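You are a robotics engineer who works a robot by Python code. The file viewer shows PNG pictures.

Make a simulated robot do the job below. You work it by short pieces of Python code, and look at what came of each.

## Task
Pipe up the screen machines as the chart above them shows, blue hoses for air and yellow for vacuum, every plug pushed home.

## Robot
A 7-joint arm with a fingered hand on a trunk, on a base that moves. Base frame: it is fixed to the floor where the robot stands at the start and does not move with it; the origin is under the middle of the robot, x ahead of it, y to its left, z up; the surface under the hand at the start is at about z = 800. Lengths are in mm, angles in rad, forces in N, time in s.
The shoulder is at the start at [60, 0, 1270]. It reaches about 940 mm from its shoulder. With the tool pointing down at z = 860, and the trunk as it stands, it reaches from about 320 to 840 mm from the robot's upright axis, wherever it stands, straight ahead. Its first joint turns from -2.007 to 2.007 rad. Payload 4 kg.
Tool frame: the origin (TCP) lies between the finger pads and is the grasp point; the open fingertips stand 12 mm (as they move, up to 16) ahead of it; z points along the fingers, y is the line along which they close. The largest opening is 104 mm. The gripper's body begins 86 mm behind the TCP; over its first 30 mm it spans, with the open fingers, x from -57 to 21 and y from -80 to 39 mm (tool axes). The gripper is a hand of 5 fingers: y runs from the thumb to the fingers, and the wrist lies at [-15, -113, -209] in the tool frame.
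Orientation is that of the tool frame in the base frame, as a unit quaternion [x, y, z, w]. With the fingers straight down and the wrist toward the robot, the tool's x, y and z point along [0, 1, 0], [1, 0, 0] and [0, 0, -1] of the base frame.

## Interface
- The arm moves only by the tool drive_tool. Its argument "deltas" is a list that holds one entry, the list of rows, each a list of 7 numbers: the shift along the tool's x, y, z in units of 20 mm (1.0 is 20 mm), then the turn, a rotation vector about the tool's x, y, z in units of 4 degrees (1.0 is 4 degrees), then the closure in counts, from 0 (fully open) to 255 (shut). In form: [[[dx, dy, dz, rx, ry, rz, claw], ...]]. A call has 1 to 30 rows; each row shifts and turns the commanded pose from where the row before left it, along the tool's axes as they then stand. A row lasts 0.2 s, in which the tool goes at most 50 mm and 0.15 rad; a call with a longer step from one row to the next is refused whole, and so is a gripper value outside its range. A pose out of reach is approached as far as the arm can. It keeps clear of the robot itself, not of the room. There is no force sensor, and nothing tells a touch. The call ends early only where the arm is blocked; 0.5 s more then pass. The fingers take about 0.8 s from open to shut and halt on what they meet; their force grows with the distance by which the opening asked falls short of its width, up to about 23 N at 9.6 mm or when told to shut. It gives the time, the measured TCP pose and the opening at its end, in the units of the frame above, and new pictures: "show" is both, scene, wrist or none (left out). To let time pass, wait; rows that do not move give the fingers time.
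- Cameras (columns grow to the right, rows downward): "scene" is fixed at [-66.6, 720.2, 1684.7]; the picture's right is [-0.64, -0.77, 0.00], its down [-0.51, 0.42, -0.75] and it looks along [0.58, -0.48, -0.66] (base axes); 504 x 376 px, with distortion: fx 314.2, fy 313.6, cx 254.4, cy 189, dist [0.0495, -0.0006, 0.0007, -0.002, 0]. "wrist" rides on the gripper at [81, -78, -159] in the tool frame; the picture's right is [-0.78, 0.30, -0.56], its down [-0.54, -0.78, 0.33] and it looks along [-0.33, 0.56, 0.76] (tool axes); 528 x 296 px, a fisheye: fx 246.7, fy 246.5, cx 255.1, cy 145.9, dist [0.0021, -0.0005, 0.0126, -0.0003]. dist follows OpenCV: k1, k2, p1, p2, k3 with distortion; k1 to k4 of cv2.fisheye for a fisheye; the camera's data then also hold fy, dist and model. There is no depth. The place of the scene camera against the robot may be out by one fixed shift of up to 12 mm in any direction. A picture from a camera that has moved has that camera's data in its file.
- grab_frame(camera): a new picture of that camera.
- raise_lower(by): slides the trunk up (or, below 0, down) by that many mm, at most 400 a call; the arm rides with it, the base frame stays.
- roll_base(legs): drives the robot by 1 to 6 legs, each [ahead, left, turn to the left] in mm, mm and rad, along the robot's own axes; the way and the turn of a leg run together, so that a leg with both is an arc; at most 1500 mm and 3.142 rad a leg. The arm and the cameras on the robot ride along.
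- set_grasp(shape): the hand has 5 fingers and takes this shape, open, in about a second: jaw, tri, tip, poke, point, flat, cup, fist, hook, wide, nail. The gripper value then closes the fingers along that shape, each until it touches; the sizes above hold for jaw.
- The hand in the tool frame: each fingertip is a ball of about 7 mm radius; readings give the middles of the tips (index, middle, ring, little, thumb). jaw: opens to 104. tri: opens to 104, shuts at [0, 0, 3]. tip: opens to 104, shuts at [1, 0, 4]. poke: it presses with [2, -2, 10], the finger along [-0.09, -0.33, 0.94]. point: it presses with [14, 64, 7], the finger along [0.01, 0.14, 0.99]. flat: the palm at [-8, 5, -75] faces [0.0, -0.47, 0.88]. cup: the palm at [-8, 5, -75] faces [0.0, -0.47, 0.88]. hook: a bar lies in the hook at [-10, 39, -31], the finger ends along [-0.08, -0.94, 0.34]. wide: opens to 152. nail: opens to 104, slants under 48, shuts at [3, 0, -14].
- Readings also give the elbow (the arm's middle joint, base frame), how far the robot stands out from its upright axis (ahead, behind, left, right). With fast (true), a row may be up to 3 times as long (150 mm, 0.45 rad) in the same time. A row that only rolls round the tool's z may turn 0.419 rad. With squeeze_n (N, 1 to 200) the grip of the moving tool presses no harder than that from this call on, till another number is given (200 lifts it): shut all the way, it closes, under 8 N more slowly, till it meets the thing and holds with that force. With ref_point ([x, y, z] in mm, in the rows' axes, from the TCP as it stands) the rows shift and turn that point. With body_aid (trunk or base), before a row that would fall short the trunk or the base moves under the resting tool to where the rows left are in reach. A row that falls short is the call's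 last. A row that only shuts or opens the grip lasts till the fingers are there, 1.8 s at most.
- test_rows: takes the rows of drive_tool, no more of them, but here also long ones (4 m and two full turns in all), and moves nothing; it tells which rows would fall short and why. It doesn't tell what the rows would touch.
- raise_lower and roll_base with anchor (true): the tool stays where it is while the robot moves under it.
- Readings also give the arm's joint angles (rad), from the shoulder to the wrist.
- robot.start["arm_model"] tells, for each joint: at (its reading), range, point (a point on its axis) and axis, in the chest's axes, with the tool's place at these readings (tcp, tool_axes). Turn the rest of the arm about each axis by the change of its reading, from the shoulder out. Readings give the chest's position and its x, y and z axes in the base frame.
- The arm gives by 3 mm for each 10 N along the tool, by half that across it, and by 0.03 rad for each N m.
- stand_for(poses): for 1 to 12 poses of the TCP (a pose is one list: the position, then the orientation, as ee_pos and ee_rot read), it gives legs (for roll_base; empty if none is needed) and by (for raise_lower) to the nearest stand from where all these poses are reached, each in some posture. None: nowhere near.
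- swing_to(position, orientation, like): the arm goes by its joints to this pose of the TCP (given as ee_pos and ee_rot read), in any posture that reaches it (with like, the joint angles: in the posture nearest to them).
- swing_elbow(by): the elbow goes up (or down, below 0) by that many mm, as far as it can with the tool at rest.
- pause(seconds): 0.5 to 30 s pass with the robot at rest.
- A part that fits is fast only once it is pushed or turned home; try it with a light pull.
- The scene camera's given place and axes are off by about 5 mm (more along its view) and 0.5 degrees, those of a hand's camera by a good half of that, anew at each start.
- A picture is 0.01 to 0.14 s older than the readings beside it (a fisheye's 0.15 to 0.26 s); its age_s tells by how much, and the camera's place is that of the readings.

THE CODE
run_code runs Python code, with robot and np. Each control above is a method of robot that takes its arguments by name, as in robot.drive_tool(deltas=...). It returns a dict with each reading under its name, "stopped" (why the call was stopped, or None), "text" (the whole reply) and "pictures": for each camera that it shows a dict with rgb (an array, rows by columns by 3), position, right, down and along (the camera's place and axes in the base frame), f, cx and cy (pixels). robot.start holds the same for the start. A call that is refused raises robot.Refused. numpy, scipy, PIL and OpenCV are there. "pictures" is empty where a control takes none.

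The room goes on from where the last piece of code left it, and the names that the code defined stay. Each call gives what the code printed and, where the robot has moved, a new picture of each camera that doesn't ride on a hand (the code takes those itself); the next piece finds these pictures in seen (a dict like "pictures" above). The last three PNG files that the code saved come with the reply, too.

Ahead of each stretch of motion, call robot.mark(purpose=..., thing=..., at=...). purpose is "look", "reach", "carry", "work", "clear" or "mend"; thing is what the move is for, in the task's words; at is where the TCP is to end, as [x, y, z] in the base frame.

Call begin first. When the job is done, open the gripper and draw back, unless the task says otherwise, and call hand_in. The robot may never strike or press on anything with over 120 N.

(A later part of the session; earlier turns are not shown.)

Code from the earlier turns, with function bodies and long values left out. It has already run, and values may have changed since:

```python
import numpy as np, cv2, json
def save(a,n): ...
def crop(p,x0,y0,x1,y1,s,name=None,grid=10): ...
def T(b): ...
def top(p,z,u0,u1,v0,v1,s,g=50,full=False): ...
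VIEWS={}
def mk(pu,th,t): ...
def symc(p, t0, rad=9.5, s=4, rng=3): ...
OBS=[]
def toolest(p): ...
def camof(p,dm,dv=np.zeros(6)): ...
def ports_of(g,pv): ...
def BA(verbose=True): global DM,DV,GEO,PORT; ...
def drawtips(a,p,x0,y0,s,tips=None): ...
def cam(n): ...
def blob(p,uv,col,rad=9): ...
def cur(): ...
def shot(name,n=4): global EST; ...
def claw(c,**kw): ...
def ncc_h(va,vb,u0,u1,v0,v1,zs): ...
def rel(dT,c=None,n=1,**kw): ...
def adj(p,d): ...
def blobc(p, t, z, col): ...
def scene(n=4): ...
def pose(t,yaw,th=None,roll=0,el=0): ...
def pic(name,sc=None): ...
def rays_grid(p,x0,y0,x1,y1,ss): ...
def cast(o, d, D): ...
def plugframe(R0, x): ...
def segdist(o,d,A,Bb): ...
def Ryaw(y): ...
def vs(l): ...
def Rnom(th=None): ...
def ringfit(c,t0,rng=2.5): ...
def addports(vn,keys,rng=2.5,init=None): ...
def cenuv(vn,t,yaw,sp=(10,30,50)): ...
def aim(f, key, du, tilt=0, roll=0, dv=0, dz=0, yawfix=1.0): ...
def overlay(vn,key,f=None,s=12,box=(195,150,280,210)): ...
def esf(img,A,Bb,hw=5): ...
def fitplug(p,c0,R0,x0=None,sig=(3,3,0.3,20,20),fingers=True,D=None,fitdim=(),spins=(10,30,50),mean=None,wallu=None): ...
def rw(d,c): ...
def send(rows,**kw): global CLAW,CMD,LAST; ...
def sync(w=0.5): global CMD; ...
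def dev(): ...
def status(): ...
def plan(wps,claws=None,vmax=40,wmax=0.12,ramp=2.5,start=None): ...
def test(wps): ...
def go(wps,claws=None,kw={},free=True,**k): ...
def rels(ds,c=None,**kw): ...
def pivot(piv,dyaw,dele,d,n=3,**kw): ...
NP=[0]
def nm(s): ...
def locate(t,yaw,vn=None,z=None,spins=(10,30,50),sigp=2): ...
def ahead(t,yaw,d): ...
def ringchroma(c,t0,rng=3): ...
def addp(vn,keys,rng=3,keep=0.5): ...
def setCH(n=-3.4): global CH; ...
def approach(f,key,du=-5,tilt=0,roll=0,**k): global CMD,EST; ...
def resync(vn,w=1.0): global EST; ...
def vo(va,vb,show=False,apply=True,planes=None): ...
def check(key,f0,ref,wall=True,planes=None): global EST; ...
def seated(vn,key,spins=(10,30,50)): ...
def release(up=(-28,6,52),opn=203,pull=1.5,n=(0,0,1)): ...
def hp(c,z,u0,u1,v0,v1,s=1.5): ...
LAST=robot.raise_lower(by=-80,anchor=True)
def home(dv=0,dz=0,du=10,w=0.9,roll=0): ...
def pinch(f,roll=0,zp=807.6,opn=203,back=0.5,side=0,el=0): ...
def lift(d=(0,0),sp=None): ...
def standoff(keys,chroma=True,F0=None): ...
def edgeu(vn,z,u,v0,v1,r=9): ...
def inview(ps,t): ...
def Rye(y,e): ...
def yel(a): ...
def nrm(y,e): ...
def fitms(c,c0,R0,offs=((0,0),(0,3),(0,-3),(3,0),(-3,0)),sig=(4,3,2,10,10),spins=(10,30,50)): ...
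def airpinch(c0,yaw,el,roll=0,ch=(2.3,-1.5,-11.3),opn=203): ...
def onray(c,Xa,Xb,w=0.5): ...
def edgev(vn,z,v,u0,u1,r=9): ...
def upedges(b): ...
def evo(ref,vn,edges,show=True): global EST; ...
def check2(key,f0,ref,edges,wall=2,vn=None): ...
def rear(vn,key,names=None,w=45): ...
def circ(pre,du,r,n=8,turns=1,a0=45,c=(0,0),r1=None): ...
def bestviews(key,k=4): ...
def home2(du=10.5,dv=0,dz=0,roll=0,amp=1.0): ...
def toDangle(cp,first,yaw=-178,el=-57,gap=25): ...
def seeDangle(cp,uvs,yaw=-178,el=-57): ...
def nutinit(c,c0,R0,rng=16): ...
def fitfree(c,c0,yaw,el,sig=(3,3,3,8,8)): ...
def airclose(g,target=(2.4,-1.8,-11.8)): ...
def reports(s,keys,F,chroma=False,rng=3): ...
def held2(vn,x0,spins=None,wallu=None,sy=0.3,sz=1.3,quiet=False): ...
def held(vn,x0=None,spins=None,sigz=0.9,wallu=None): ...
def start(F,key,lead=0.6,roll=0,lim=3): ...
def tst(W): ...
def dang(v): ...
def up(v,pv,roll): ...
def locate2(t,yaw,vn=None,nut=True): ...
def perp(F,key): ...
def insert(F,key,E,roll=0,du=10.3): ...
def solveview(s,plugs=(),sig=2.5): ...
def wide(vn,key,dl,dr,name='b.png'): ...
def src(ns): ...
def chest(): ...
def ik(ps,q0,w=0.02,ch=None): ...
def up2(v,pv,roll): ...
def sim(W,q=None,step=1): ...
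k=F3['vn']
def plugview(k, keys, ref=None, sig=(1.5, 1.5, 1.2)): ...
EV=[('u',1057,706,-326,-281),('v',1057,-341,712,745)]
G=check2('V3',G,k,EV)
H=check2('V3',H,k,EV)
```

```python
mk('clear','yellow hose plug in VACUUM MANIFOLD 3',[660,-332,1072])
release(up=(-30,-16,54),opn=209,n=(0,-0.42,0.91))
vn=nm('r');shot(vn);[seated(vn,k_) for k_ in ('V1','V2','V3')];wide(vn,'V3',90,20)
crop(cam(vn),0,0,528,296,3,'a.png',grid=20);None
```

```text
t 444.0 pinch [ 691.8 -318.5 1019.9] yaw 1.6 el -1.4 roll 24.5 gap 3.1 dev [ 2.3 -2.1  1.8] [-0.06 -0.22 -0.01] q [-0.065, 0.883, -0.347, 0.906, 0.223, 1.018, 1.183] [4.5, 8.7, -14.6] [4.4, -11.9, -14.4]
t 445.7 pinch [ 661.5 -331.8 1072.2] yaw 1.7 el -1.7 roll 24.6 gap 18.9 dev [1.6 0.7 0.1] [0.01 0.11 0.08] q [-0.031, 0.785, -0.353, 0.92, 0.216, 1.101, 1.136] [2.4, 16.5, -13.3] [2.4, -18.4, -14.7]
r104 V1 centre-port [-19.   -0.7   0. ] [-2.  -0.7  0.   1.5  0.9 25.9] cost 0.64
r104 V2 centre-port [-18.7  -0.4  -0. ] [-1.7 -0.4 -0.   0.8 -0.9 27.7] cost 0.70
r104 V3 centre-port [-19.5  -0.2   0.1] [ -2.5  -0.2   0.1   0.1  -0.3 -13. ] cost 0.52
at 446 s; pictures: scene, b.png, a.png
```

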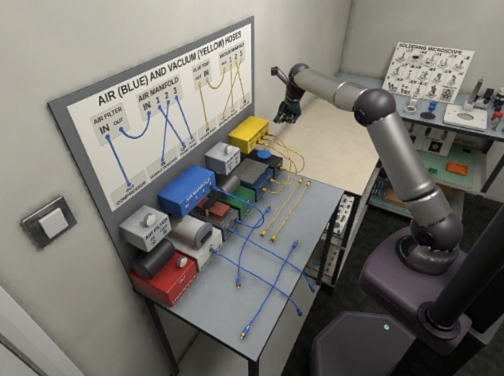

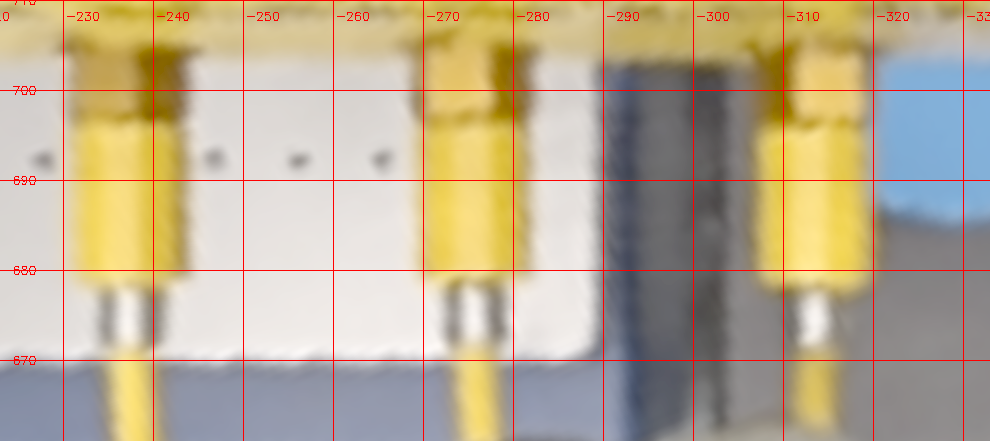

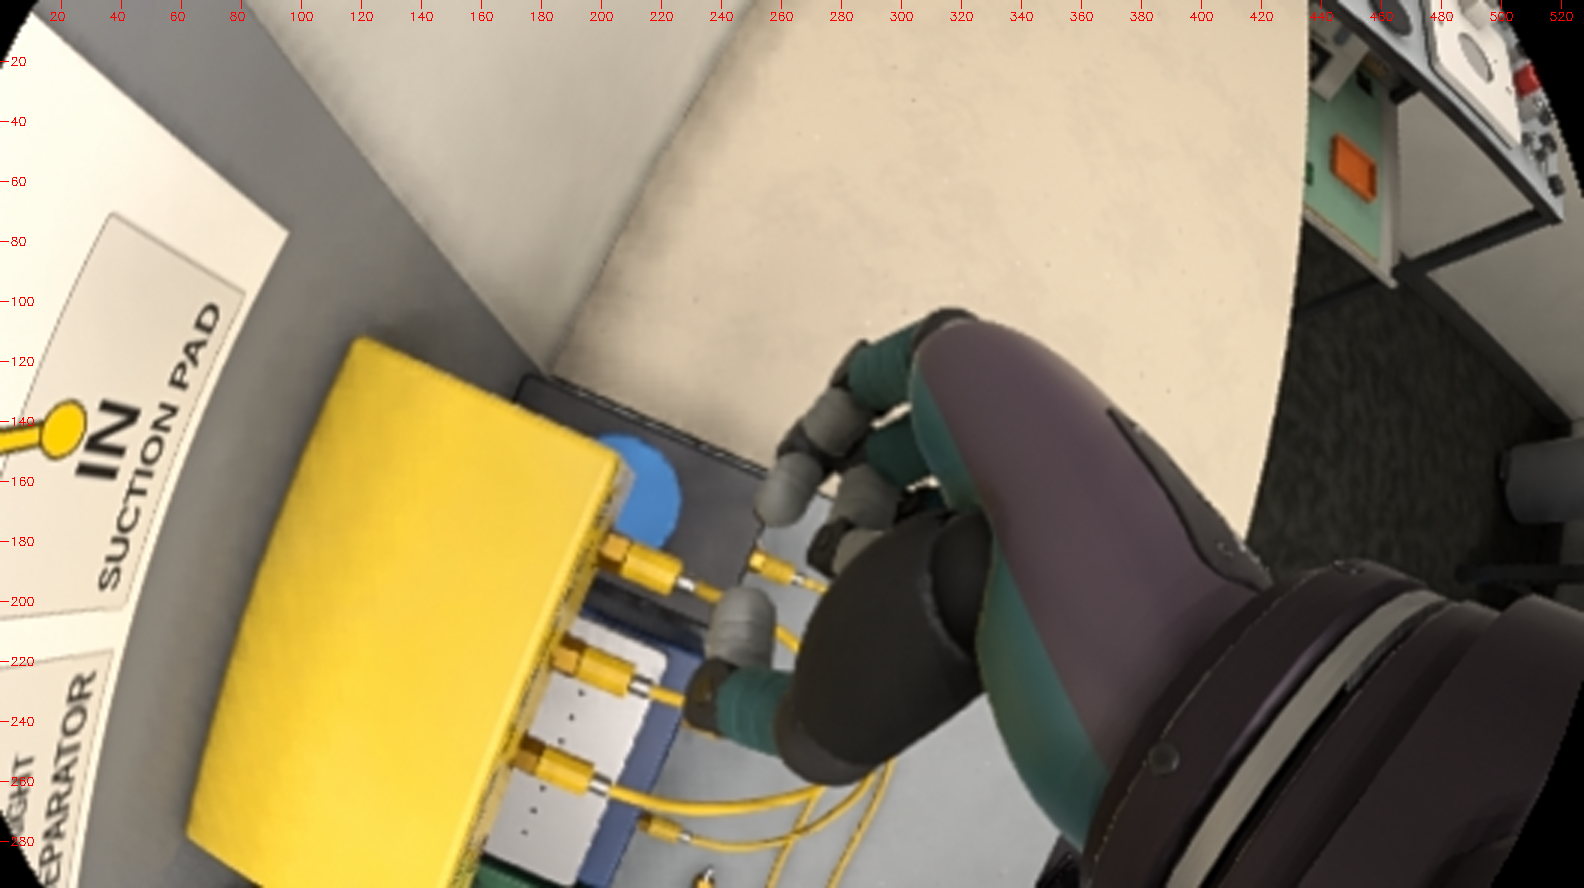

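```python
W1=[pose([570,-315,1095],10,roll=18),pose([470,-200,1060],42,roll=6),pose([445,-60,950],76),pose([480,0,865],88),pose([502,8,829],90)]
W2=[pose([502,8,807],90),pose([495,12,830],90),pose([455,25,900],78,el=8),pose([440,20,1040],50,el=20),pose([455,0,1160],22,el=20),pose([490,-50,1130],5,el=14,roll=-4),pose([550,-140,1055],-3,el=6,roll=-12),pose([595,-185,1025],-3,el=0,roll=-18),pose([630,-196,1017],-1,el=-3,roll=-20),pose([692,-196,1017],-2,el=-8,roll=-20)]
W3=[pose([660,-185,1068],0,el=-8,roll=-20),pose([540,-150,1050],45,el=-8,roll=-8),pose([460,-100,950],110,el=-8),pose([480,-90,830],150,el=-8),pose([480,-90,807],150,el=-8),pose([470,-70,880],125),pose([510,-45,980],70),pose([580,-70,1020],15),pose([630,-88,1017],-1,el=-3),pose([692,-88,1017],-2,el=-8)]
print(tst(W1),tst(W1+W2),tst(W1+W2+W3))
sim(W1+W2+W3,step=3)
p=scene(8);save(top(p,805,330,700,-420,420,1.6),'a.png')
```

```text
ok ok ok
[ 650. -332. 1076.] 3 [-0.04  0.75 -0.35  0.98  0.21  1.07  1.11] 0.0 elbow [ 282.  -99. 1327.]
[ 521. -281. 1088.] 23 [-0.08  0.28 -0.35  1.67  0.21  0.67  0.62] 0.0 elbow [ 150.  -49. 1406.]
[ 456. -146. 1027.] 55 [-0.21  0.05 -0.34  2.17  0.77  0.37 -0.39] 0.0 elbow [  77.  -25. 1419.]
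[459. -21. 904.] 83 [-0.39  0.41 -0.32  2.3   1.97  0.53 -1.82] 0.0 elbow [ 197.  -18. 1391.]
[475.  19. 862.] 85 [-0.48  0.6  -0.3   2.25  2.21  0.65 -1.96] 0.0 elbow [ 254.    1. 1359.]
[ 440.   21. 1019.] 54 [-0.64 -0.07 -0.29  2.49  2.85  0.21 -1.98] 0.0 elbow [  35.  -28. 1419.]
[ 456.   -1. 1160.] 21 [-0.76 -0.28 -0.06  2.18  2.14 -0.78 -0.77] 0.0 elbow [ -31.  -59. 1406.]
[ 525. -105. 1084.] 0 [-0.59  0.19 -0.07  1.96  2.   -0.97 -0.57] 0.0 elbow [ 121.   -8. 1414.]
[ 647. -196. 1017.] -1 [-0.41  0.69 -0.09  1.47  1.95 -1.02 -0.84] 0.0 elbow [ 279.  -11. 1341.]
[ 621. -174. 1066.] 13 [-0.4   0.46 -0.09  1.62  2.02 -0.85 -1.14] 0.0 elbow [ 213.  -16. 1383.]
[ 535. -148. 1048.] 48 [-0.21  0.16 -0.1   2.02  2.46 -0.22 -1.99] 0.0 elbow [ 112.  -30. 1416.]
[ 480. -118. 1004.] 82 [ 1.2   0.49  1.32  2.12  2.72 -0.25 -3.  ] 0.1 elbow [  59. -186. 1379.]
[461. -98. 936.] 116 [ 1.05  1.87  1.95  1.99  1.61 -1.37 -3.  ] 2.0 elbow [ 110. -352.  968.]
[480. -90. 827.] 150 [ 0.92  1.81  1.62  1.67 -1.22  1.27 -0.66] 0.0 elbow [ 154. -348.  988.]
[470. -68. 889.] 121 [ 1.05  1.69  1.64  1.91 -1.27  1.04 -0.01] 0.0 elbow [ 111. -365. 1028.]
[494. -49. 957.] 87 [ 1.05  1.41  1.69  2.12 -1.64  0.89  1.  ] 0.0 elbow [ 112. -363. 1127.]
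[527. -48. 998.] 53 [ 0.85  1.2   1.72  2.12 -1.88  1.21  1.85] 0.0 elbow [ 170. -328. 1196.]
[ 573.  -67. 1020.] 19 [ 0.54  1.23  1.7   1.87 -1.93  1.72  2.3 ] 0.0 elbow [ 261. -282. 1187.]
[ 680.  -88. 1017.] -2 [ 0.16  1.37  1.68  1.21 -2.1   1.96  2.19] 0.0 elbow [ 354. -195. 1141.]
[ 692.  -88. 1017.] -2 [ 0.13  1.37  1.68  1.13 -2.12  1.95  2.15] 0.0 elbow [ 360. -184. 1139.]
at 446 s; pictures: scene, a.png
```

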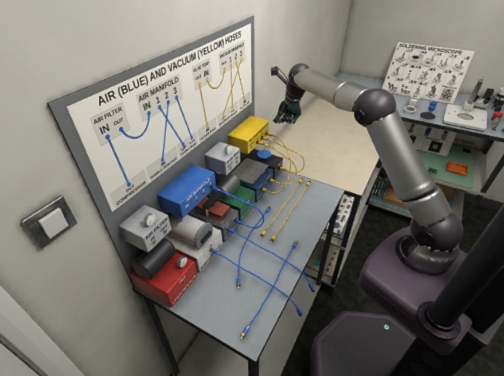

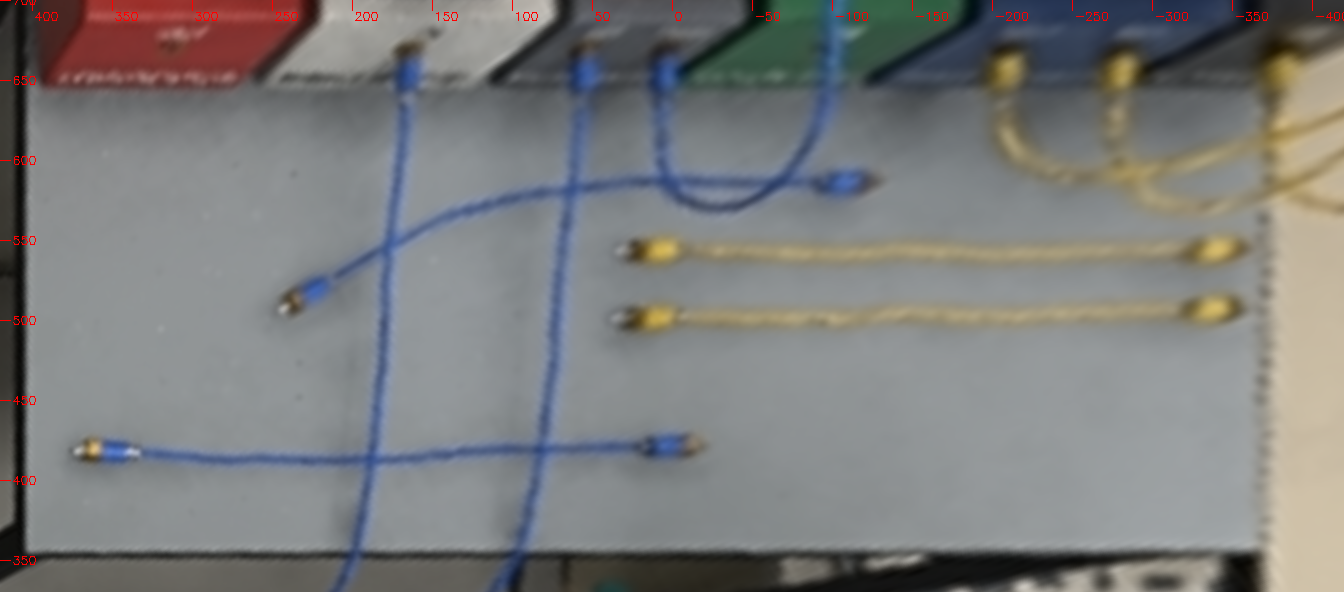

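```python
mk('reach','yellow hose for GLUE TRAP IN to VACUUM MANIFOLD main',[502,8,807])
go(W1,[210,211,212,212,212],vmax=42,wmax=0.13)
f=locate2((502,9),90,nut=False);crop(cam(f['vn']),130,90,350,270,5,'b.png',grid=20);None
```

```text
t 450.0 pinch [502.4   8.5 827.6] yaw 89.8 el -0.0 roll 0.1 gap 18.4 dev [ 0.4  0.5 -1.4] [-0.02  0.05 -0.19] q [-0.129, 0.709, 0.068, 2.119, 2.22, 0.48, -2.218] [2.5, 16.5, -14.1] [3.2, -17.0, -15.1]
h105 plug [501.4   8.2 805.6] yaw 92.8 [ 2.2  0.6  0.   2.8  2.9 26.4] cost 0.21
h105 plug [501.5   8.3 805.6] yaw 93.4 [-0.7  0.5  0.   3.4  4.2 26. ] cost 0.20
h105 plug [501.5   8.8 805.6] yaw 91.9 [-3.2  0.5 -0.   1.9  0.5 26.2] cost 0.30
at 450 s; pictures: scene, a.png, b.png
```

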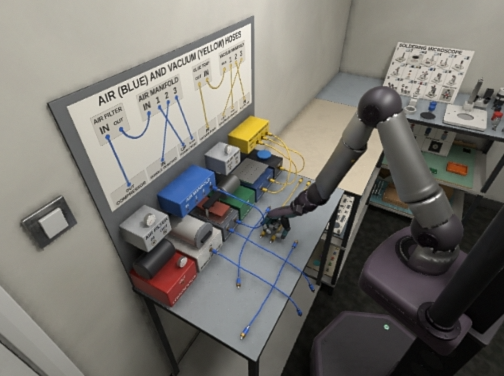

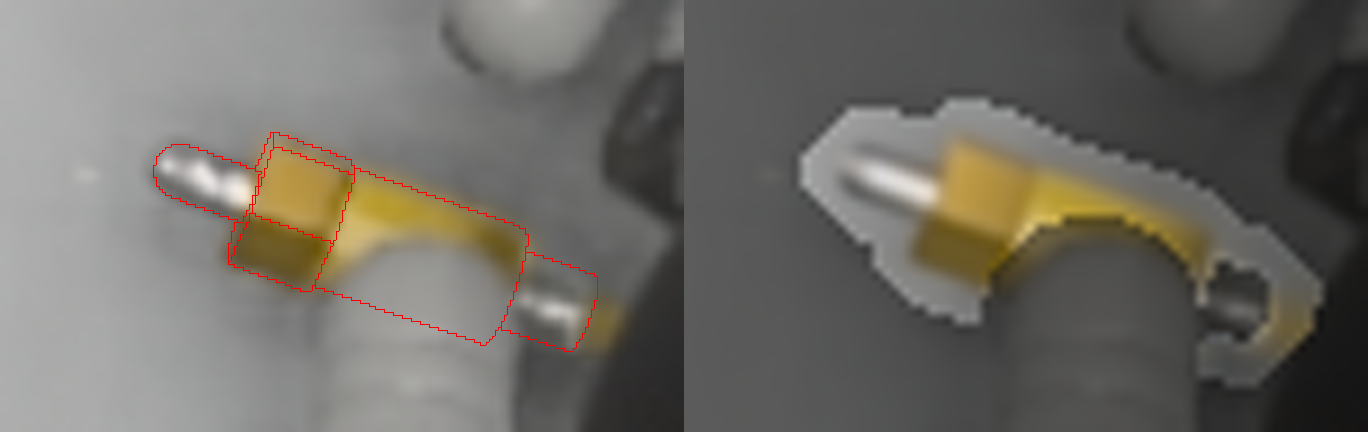

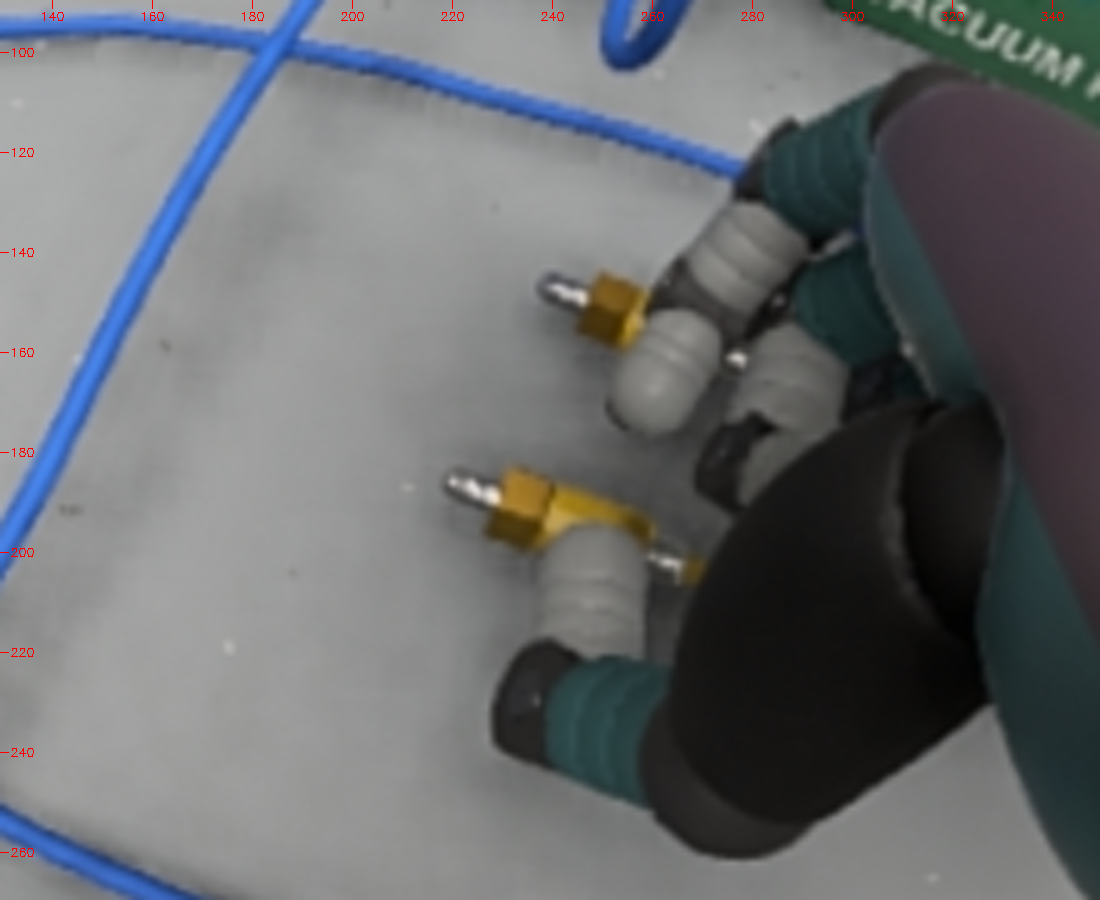

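```python
f['yaw']=91.8
pinch(f,opn=212,back=1.5,side=0.5)
F=lift((-6,3))
```

```text
t 451.3 pinch [499.5   5.7 807.4] yaw 91.7 el -0.1 roll 0.2 gap 18.2 dev [-1.5 -1.2 -0.2] [-0.09  0.2  -0.12] q [-0.126, 0.775, 0.051, 2.098, 2.204, 0.524, -2.257] [2.5, 16.5, -14.1] [3.2, -17.0, -15.1]
t 452.2 pinch [499.8   5.4 807.3] yaw 91.7 el -0.1 roll 0.2 gap 10.1 dev [-1.3 -1.5 -0.3] [-0.09  0.2  -0.12] q [-0.126, 0.775, 0.051, 2.096, 2.203, 0.524, -2.257] [4.3, 12.3, -14.1] [3.1, -14.2, -15.0]
t 453.4 pinch [493.9   9.2 828.8] yaw 91.7 el -0.1 roll 0.2 gap 7.4 dev [-1.1 -0.6 -0.8] [-0.09  0.2  -0.12] q [-0.117, 0.7, 0.066, 2.133, 2.159, 0.494, -2.203] [3.5, 9.6, -13.0] [2.8, -12.7, -15.8]
c106 x [ 0.5 -0.3  1.1  2.4  4.6 32. ] ym -0.5 cost 0.28 tip [490.   35.7 828.6] centre [491.9   9.9 826.6] yaw 94.1 el 4.6
at 453 s; pictures: scene, a.png
```

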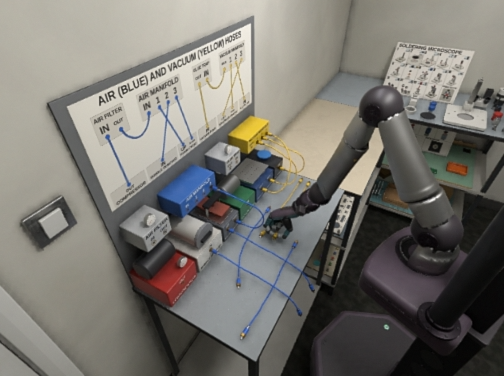

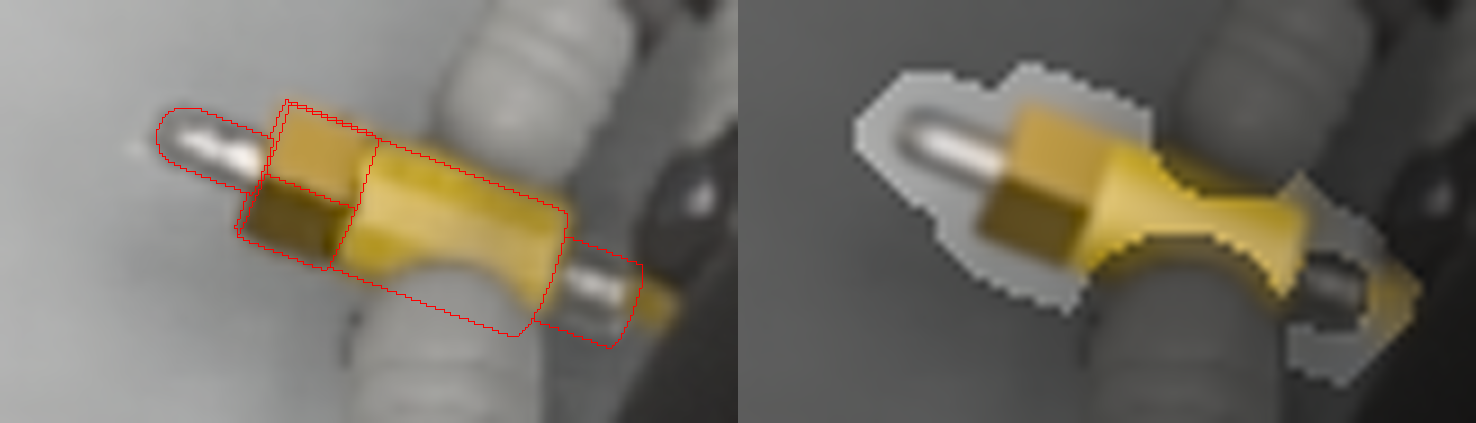

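```python
sync(1.0);mk('carry','yellow hose plug to VACUUM MANIFOLD main port',[689,-193,1013])
Wa=[pose([462,22,895],80,el=8),pose([445,22,1030],55,el=20),pose([455,5,1155],25,el=22)]
Wb=[pose([488,-35,1135],8,el=17,roll=-3),pose([545,-125,1062],-3,el=8,roll=-11),pose([592,-180,1027],-4,el=0,roll=-18),pose([630,-196,1018],-2,el=-4,roll=-20)]
print(tst(Wa+Wb))
go(Wa,[255]*3,kw=dict(squeeze_n=20),vmax=28,wmax=0.12,ramp=4.5)
p=scene(4);crop(p,200,100,380,280,5,'a.png',grid=20);None
```

```text
ok
t 459.8 pinch [ 454.3    7.4 1155.4] yaw 25.6 el 22.1 roll -0.4 gap 6.3 dev [-0.7  2.4  0.4] [-0.3  -0.2   0.47] q [-1.791, 1.365, -2.327, 2.222, 1.456, 1.197, 0.382] [4.9, 9.1, -14.1] [3.7, -11.8, -16.6]
at 461 s; pictures: scene, a.png
```

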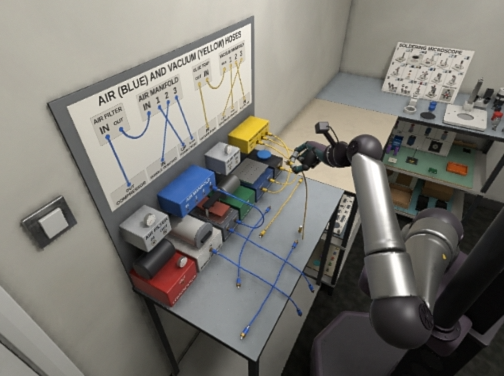

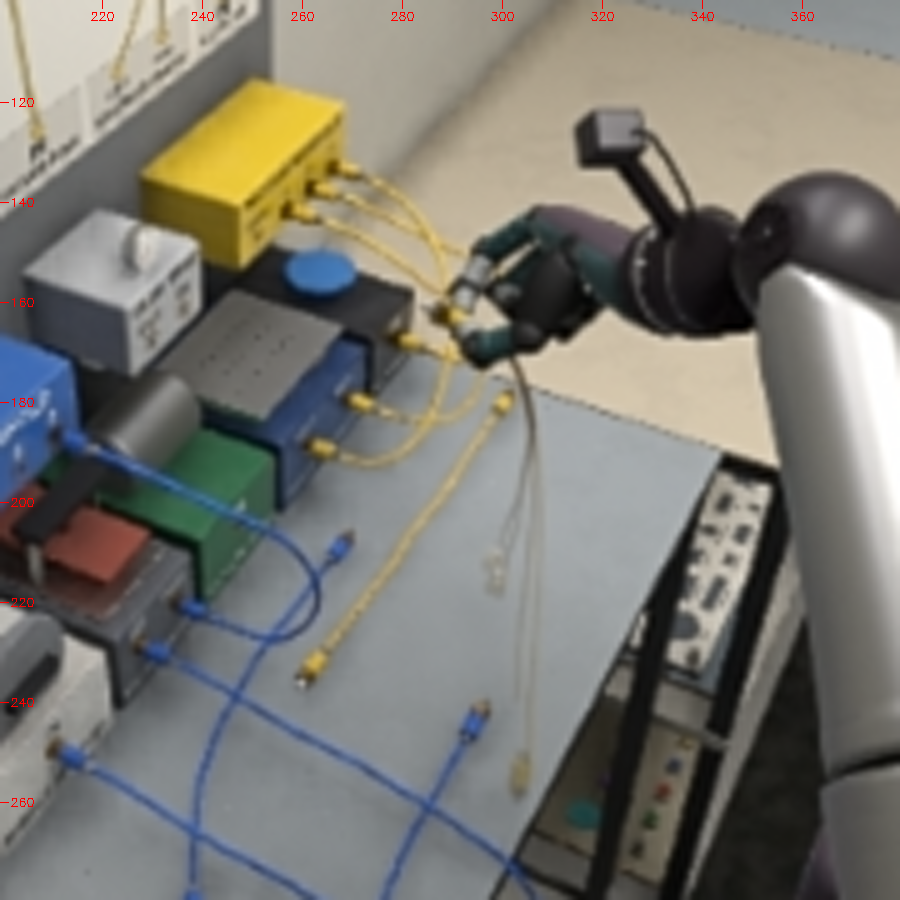

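```python
print(LAST['elbow'],T(LAST['elbow']))
LAST_=robot.pause(seconds=3)
fr=[]
for i in range(6):
    p=scene(1);fr.append(crop(p,270,140,340,280,4,None,grid=20))
save(np.hstack(fr),'a.png')
Wc=[pose([692,-196,1017],-2,el=-8,roll=-20)]
print(tst(Wb),tst(Wb+Wc),tst(Wb+Wc+W3))
sim(Wb+Wc+W3,step=2)
```

```text
[-12.8, 335.9, 1137.9] [ 107.76214612  318.40221397 1137.9       ]
ok ok ok
[ 458.    2. 1154.] 23 [-1.77  1.38 -2.32  2.2   1.43  1.2   0.43] 0.0 elbow [ 114.  321. 1133.]
[ 491.  -39. 1132.] 7 [-1.57  1.56 -2.27  2.06  1.34  1.24  0.71] 0.0 elbow [ 182.  308. 1072.]
[ 542. -120. 1065.] -2 [-1.25  1.82 -2.21  1.9   1.45  1.29  0.82] 0.0 elbow [271. 245. 983.]
[ 617. -194. 1020.] -3 [-0.98  1.89 -2.18  1.58  1.46  1.23  0.84] 0.0 elbow [327. 174. 958.]
[ 674. -190. 1053.] -1 [-0.88  1.73 -2.19  1.28  1.34  1.27  0.88] 0.0 elbow [ 358.  152. 1013.]
[ 607. -170. 1064.] 18 [-1.    1.74 -2.19  1.7   1.67  1.28  0.29] 0.0 elbow [ 333.  188. 1008.]
[ 548. -153. 1053.] 41 [-0.99  1.73 -2.19  1.97  2.    1.53 -0.26] 0.0 elbow [ 337.  183. 1011.]
[ 508. -134. 1033.] 63 [-0.89  1.75 -2.18  2.08  2.23  1.86 -0.66] 0.0 elbow [ 355.  154. 1005.]
[ 475. -115.  997.] 86 [-0.89  1.63 -1.98  2.11  2.19  2.01 -1.14] 0.0 elbow [ 359.  158. 1049.]
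[ 460. -101.  953.] 108 [-0.87  1.46 -1.73  2.03  2.02  2.01 -1.61] 0.0 elbow [ 360.  151. 1108.]
[471. -93. 898.] 131 [-0.8   1.45 -1.53  1.86  1.94  2.01 -1.95] 0.0 elbow [ 372.  129. 1109.]
[480. -90. 813.] 150 [-0.74  1.61 -1.4   1.66  1.96  2.01 -2.2 ] 0.0 elbow [ 382.  111. 1055.]
[471. -74. 866.] 130 [-0.79  1.48 -1.42  1.83  1.96  1.99 -1.9 ] 0.0 elbow [ 373.  127. 1101.]
[476. -59. 918.] 108 [-0.92  1.26 -1.45  2.01  1.93  1.78 -1.6 ] 0.0 elbow [ 340.  157. 1174.]
[495. -48. 960.] 85 [-1.12  1.03 -1.49  2.12  1.88  1.38 -1.26] 0.0 elbow [ 275.  188. 1248.]
[517. -46. 987.] 63 [-1.34  0.87 -1.53  2.14  1.77  0.92 -0.84] 0.0 elbow [ 206.  204. 1293.]
[ 540.  -54. 1009.] 41 [-1.47  0.85 -1.54  2.06  1.43  0.61 -0.16] 0.0 elbow [ 174.  218. 1298.]
[ 574.  -68. 1020.] 18 [-1.44  0.99 -1.54  1.86  0.95  0.65  0.7 ] 0.0 elbow [ 195.  240. 1259.]
[ 645.  -88. 1017.] -1 [-1.18  1.2  -1.52  1.41  0.74  1.03  1.24] 0.0 elbow [ 280.  220. 1193.]
[ 692.  -88. 1017.] -2 [-1.02  1.27 -1.52  1.12  0.75  1.2   1.3 ] 0.0 elbow [ 321.  186. 1173.]
at 467 s; pictures: scene, a.png
```

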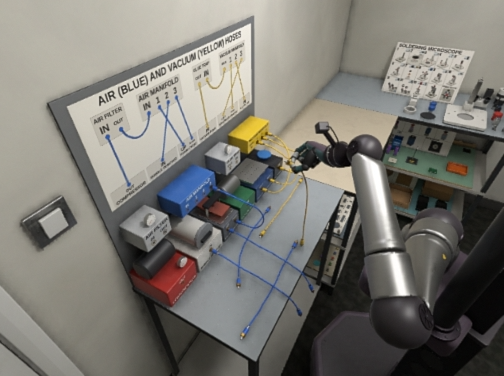

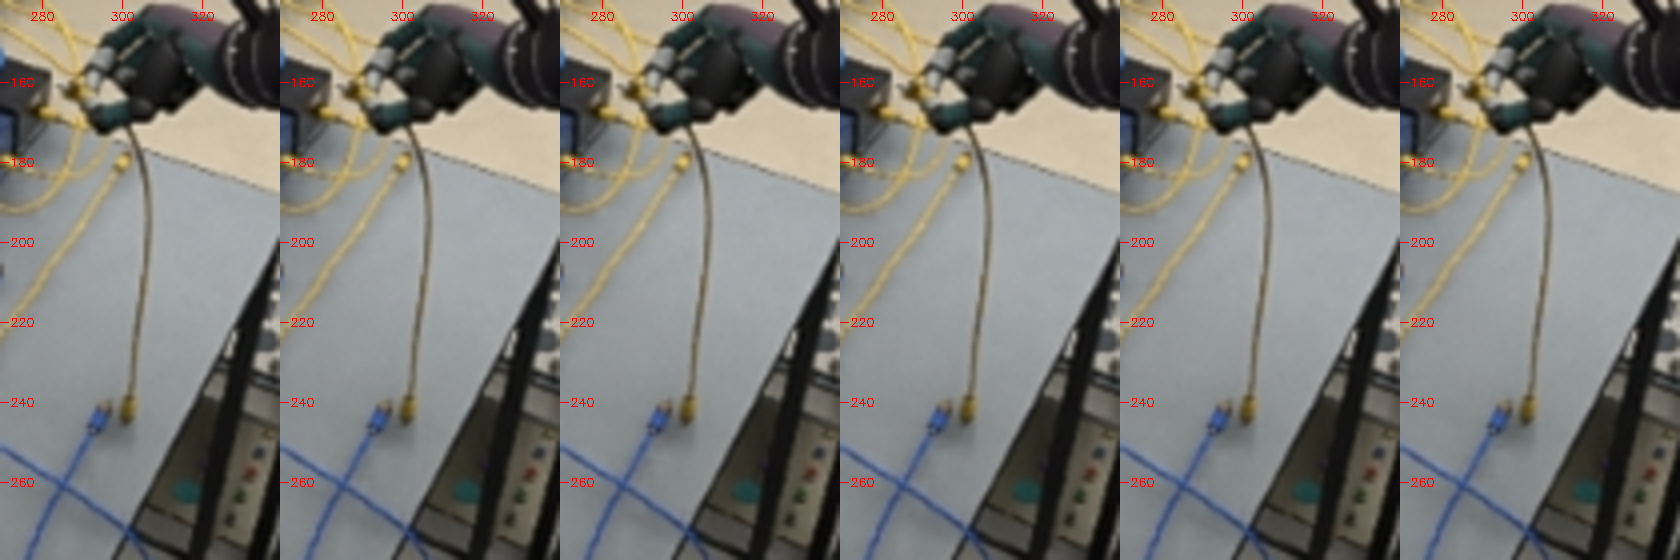

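```python
Wb=[pose([482,-48,1138],10,el=17,roll=-3),pose([543,-128,1062],-3,el=8,roll=-11),pose([592,-180,1027],-4,el=0,roll=-18),pose([630,-196,1018],-2,el=-4,roll=-20)]
go(Wb,[255]*4,vmax=26,wmax=0.1,ramp=3.5)
print(T(LAST['elbow']))
s,F2=standoff(['MAIN','TIN','TOUT'],chroma=False,F0=F)
```

```text
t 470.5 pinch [ 629.5 -197.2 1019.2] yaw -1.7 el -3.8 roll -20.1 gap 5.9 dev [-0.5 -1.2  1.2] [-0.13 -0.22  0.27] q [-1.063, 1.719, -1.958, 1.545, 1.236, 1.033, 0.895] [3.9, 9.0, -14.4] [4.0, -11.8, -14.3]
[ 323.07225562  200.19842069 1019.6       ]
Traceback (most recent call last):
  File "code79", line 7, in standoff
    k=(addp if chroma else addports)(s,keys,rng=3);BA(False);setT(GEO[0]);c=cam(s)
  File "code30", line 26, in addports
    uv,q=ringfit(c,t0,rng);t=hitT(c,uv,0,t0[0]);out.append(f"{k} {q:.2f} {(uv-proj(c,PORT[k])).round(1)}")
         ~~~~~~~^^^^^^^^^^
  File "code30", line 9, in ringfit
    M=np.stack([bl((r>6.4)&(r<8.1)),bl(r<2.9),bl((r>2.9)&(r<4.0)),bl((r<9.5)&(P[...,2]<8))],-1)
                ~~^^^^^^^^^^^^^^^^^
  File "code30", line 8, in bl
    def bl(a): return cv2.GaussianBlur(a.astype(np.float32),(0,0),0.72*ss)
                      ~~~~~~~~~~~~~~~~^^^^^^^^^^^^^^^^^^^^^^^^^^^^^^^^^^^^
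cv2.error: OpenCV(4.12.0) /io/opencv/modules/imgproc/src/smooth.dispatch.cpp:618: error: (-215:Assertion failed) !_src.empty() in function 'GaussianBlur'
at 471 s; pictures: scene, b.png
```

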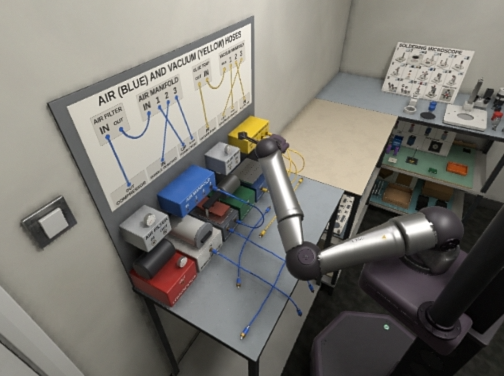

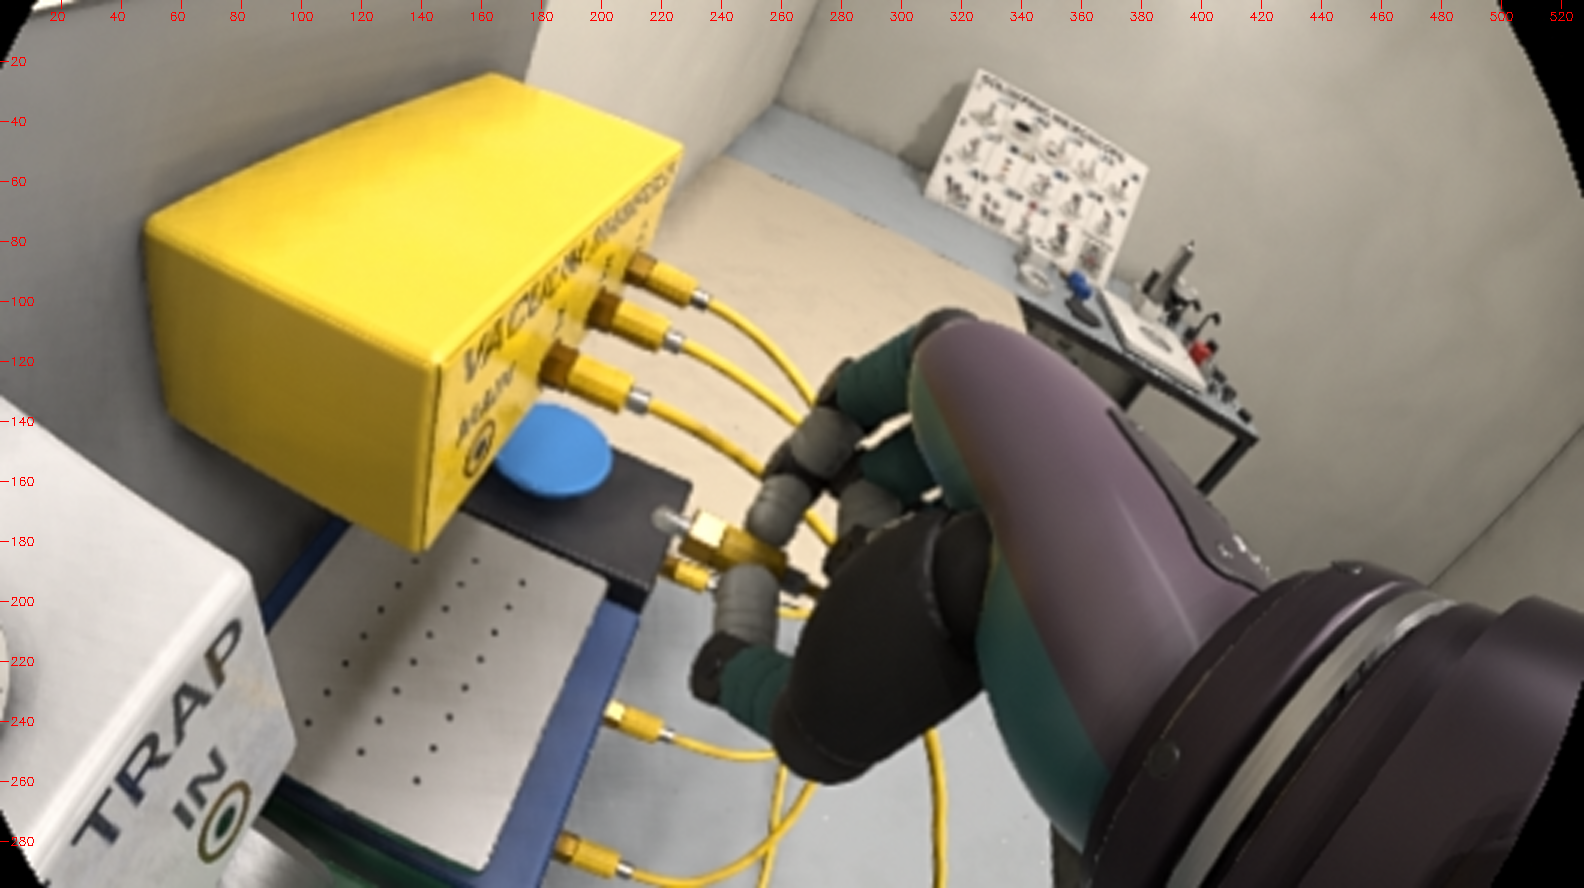

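```python
s='s%d'%NP[0];print(s,s in VIEWS,[(o[0],o[1]) for o in OBS if o[0]==s])
F2=reports(s,['MAIN','TIN'],F,chroma=False)
solveview(s,['V1','V2']);F2=held(s,F2['x']);resync(s)
p=scene(8);crop(p,230,150,350,270,7,'b.png',grid=10);None
```

```text
s107 True [('s107', 'MAIN'), ('s107', 'TIN')]
s107 MAIN 0.31 [ 2.  -1.1]; TIN 0.10 [ 2.4 -1.2]
[ 0.8  1.  -0.3] [('MAIN', [0.1, -0.2]), ('TIN', [0.0, 0.0])] [ 645.5  850.   705.9 1014.4]
s107 x [ 1.7 -0.9  0.9 -1.7  6.6 27.2] ym -0.6 cost 0.88 tip [ 658.5 -195.9 1016.8] centre [ 632.5 -195.4 1015.4] yaw -1.1 el 3.0
s107 V1 centre-port [-17.7  -1.6   0.2] [-0.7 -1.6  0.2  1.9  1.3 25.9] cost 0.52
s107 V2 centre-port [-17.5  -2.1  -0. ] [-0.5 -2.1 -0.   2.3  1.5 23.4] cost 0.52
view shift [ 0.7  1.  -0.6] [ 0.02 -0.   -0.05] res [-0.4 -0.1 -0.2 -0.2  0.4  0.4  0.6  0.4] sd [0.2 0.1 0.3]
s107 x [ 1.8 -0.7  1.1 -2.8  5.8 27.5] ym -0.6 cost 0.82 tip [ 658.5 -196.2 1016.4] centre [ 632.6 -195.1 1015.2] yaw -2.4 el 2.7
at 471 s; pictures: a.png, b.png
```

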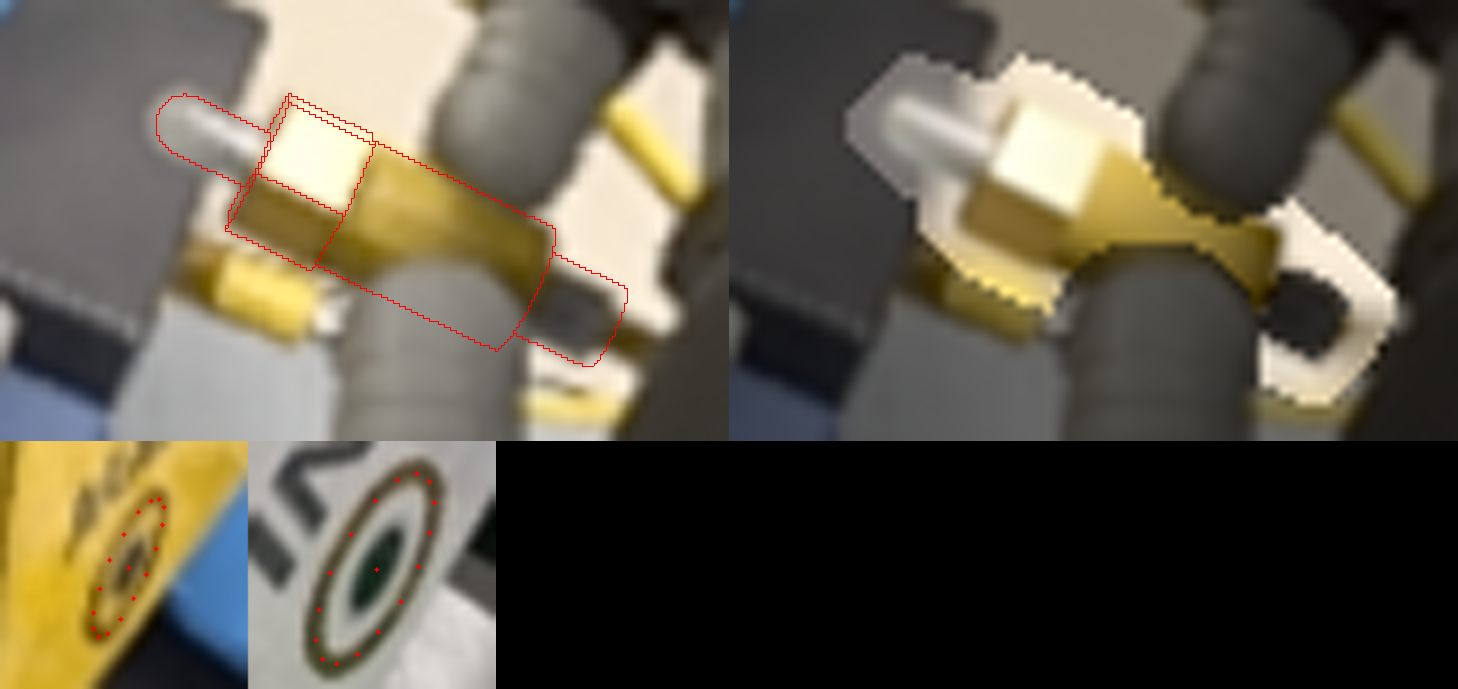

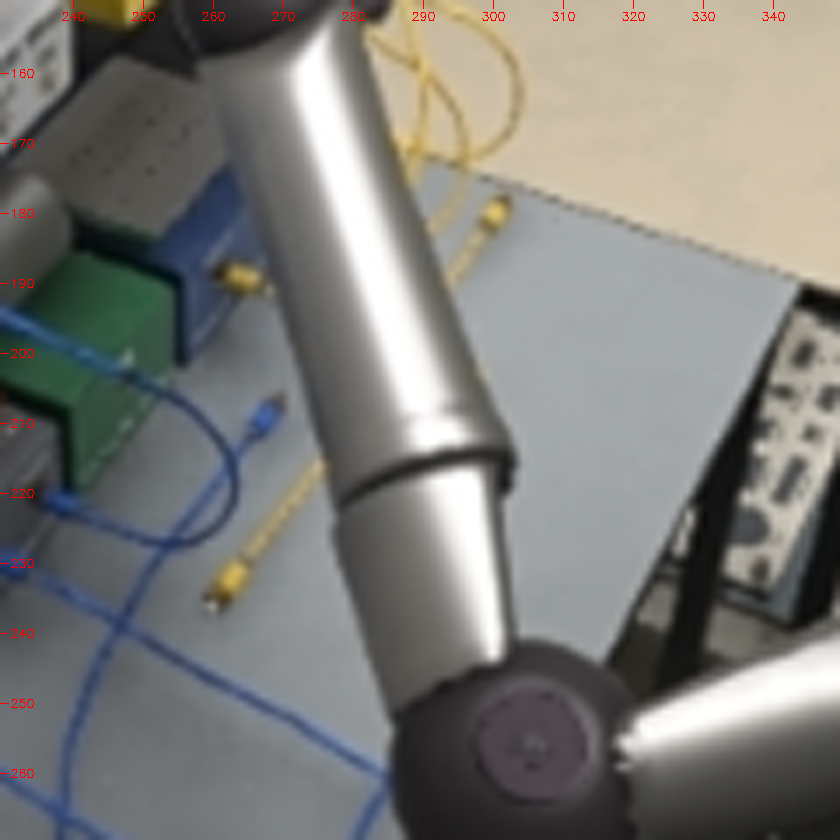

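```python
F2=held(s,np.r_[1.8,-.7,.8,-1.5,7,27.3])
approach(F2,'MAIN',du=-6,tilt=0,roll=-20)
EM=upedges('vac');EM=[EM[0],EM[2],EM[4],EM[1]]+[('v',1057,-341,712,745)]
F3=check2('MAIN',F2,s,EM);print(perp(F3,'MAIN'));k=F3['vn'];plugview(k,['V1','V2'],s)
crop(cam(k),0,0,528,296,3,'b.png',grid=20);None
```

```text
s107 x [ 1.8 -0.7  1.2 -2.4  6.4 27.1] ym -0.6 cost 0.82 tip [ 658.6 -195.9 1016.7] centre [ 632.6 -195.1 1015.3] yaw -1.9 el 3.1
t 472.2 pinch [ 670.9 -195.2 1018.2] yaw 0.3 el -6.9 roll -19.8 gap 5.9 dev [-0.6 -0.6  0.6] [-0.08  0.1   0.19] q [-0.976, 1.684, -1.967, 1.36, 1.203, 1.073, 0.927] [3.9, 9.0, -14.4] [3.1, -11.7, -14.6]
evo [-0.   0.5  0.5] res [ 1.4 -0.3  0.4 -1.4 -0.1]
k108 x [ 1.1 -0.5  1.4  0.   4.1 28.3] ym -0.7 cost 0.55 tip [ 699.6 -191.5 1013.9] centre [ 673.7 -192.3 1015.3] yaw 1.7 el -3.0
   tip-port [-6.3  1.7 -0.5] centre-port [-32.3   0.9   0.8] dev [0.6 0.8 0.4]
(0.06630399916813381, 1.5548386466861728, array([ 0.70867665, -0.70553342]))
k108 V1 centre-port [-17.    0.3   0.1] [ 0.   0.3  0.1  2.4  1.6 25.4] cost 0.44
s107 V1 centre-port [-17.1   0.1   0.2] [-0.1  0.1  0.2  2.6  1.9 25.5] cost 0.52
k108 V2 centre-port [-17.1   0.7   0.2] [-0.1  0.7  0.2  2.2  1.3 26.5] cost 0.51
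s107 V2 centre-port [-17.   -0.2  -0.1] [-0.  -0.2 -0.1  2.1  1.4 22.8] cost 0.51
shift [-0.  -0.1  0.2] res [ 0.2  0.2 -0.2 -0.2] sd [0.2 1.1 0.8]
at 473 s; pictures: scene, a.png, b.png
```

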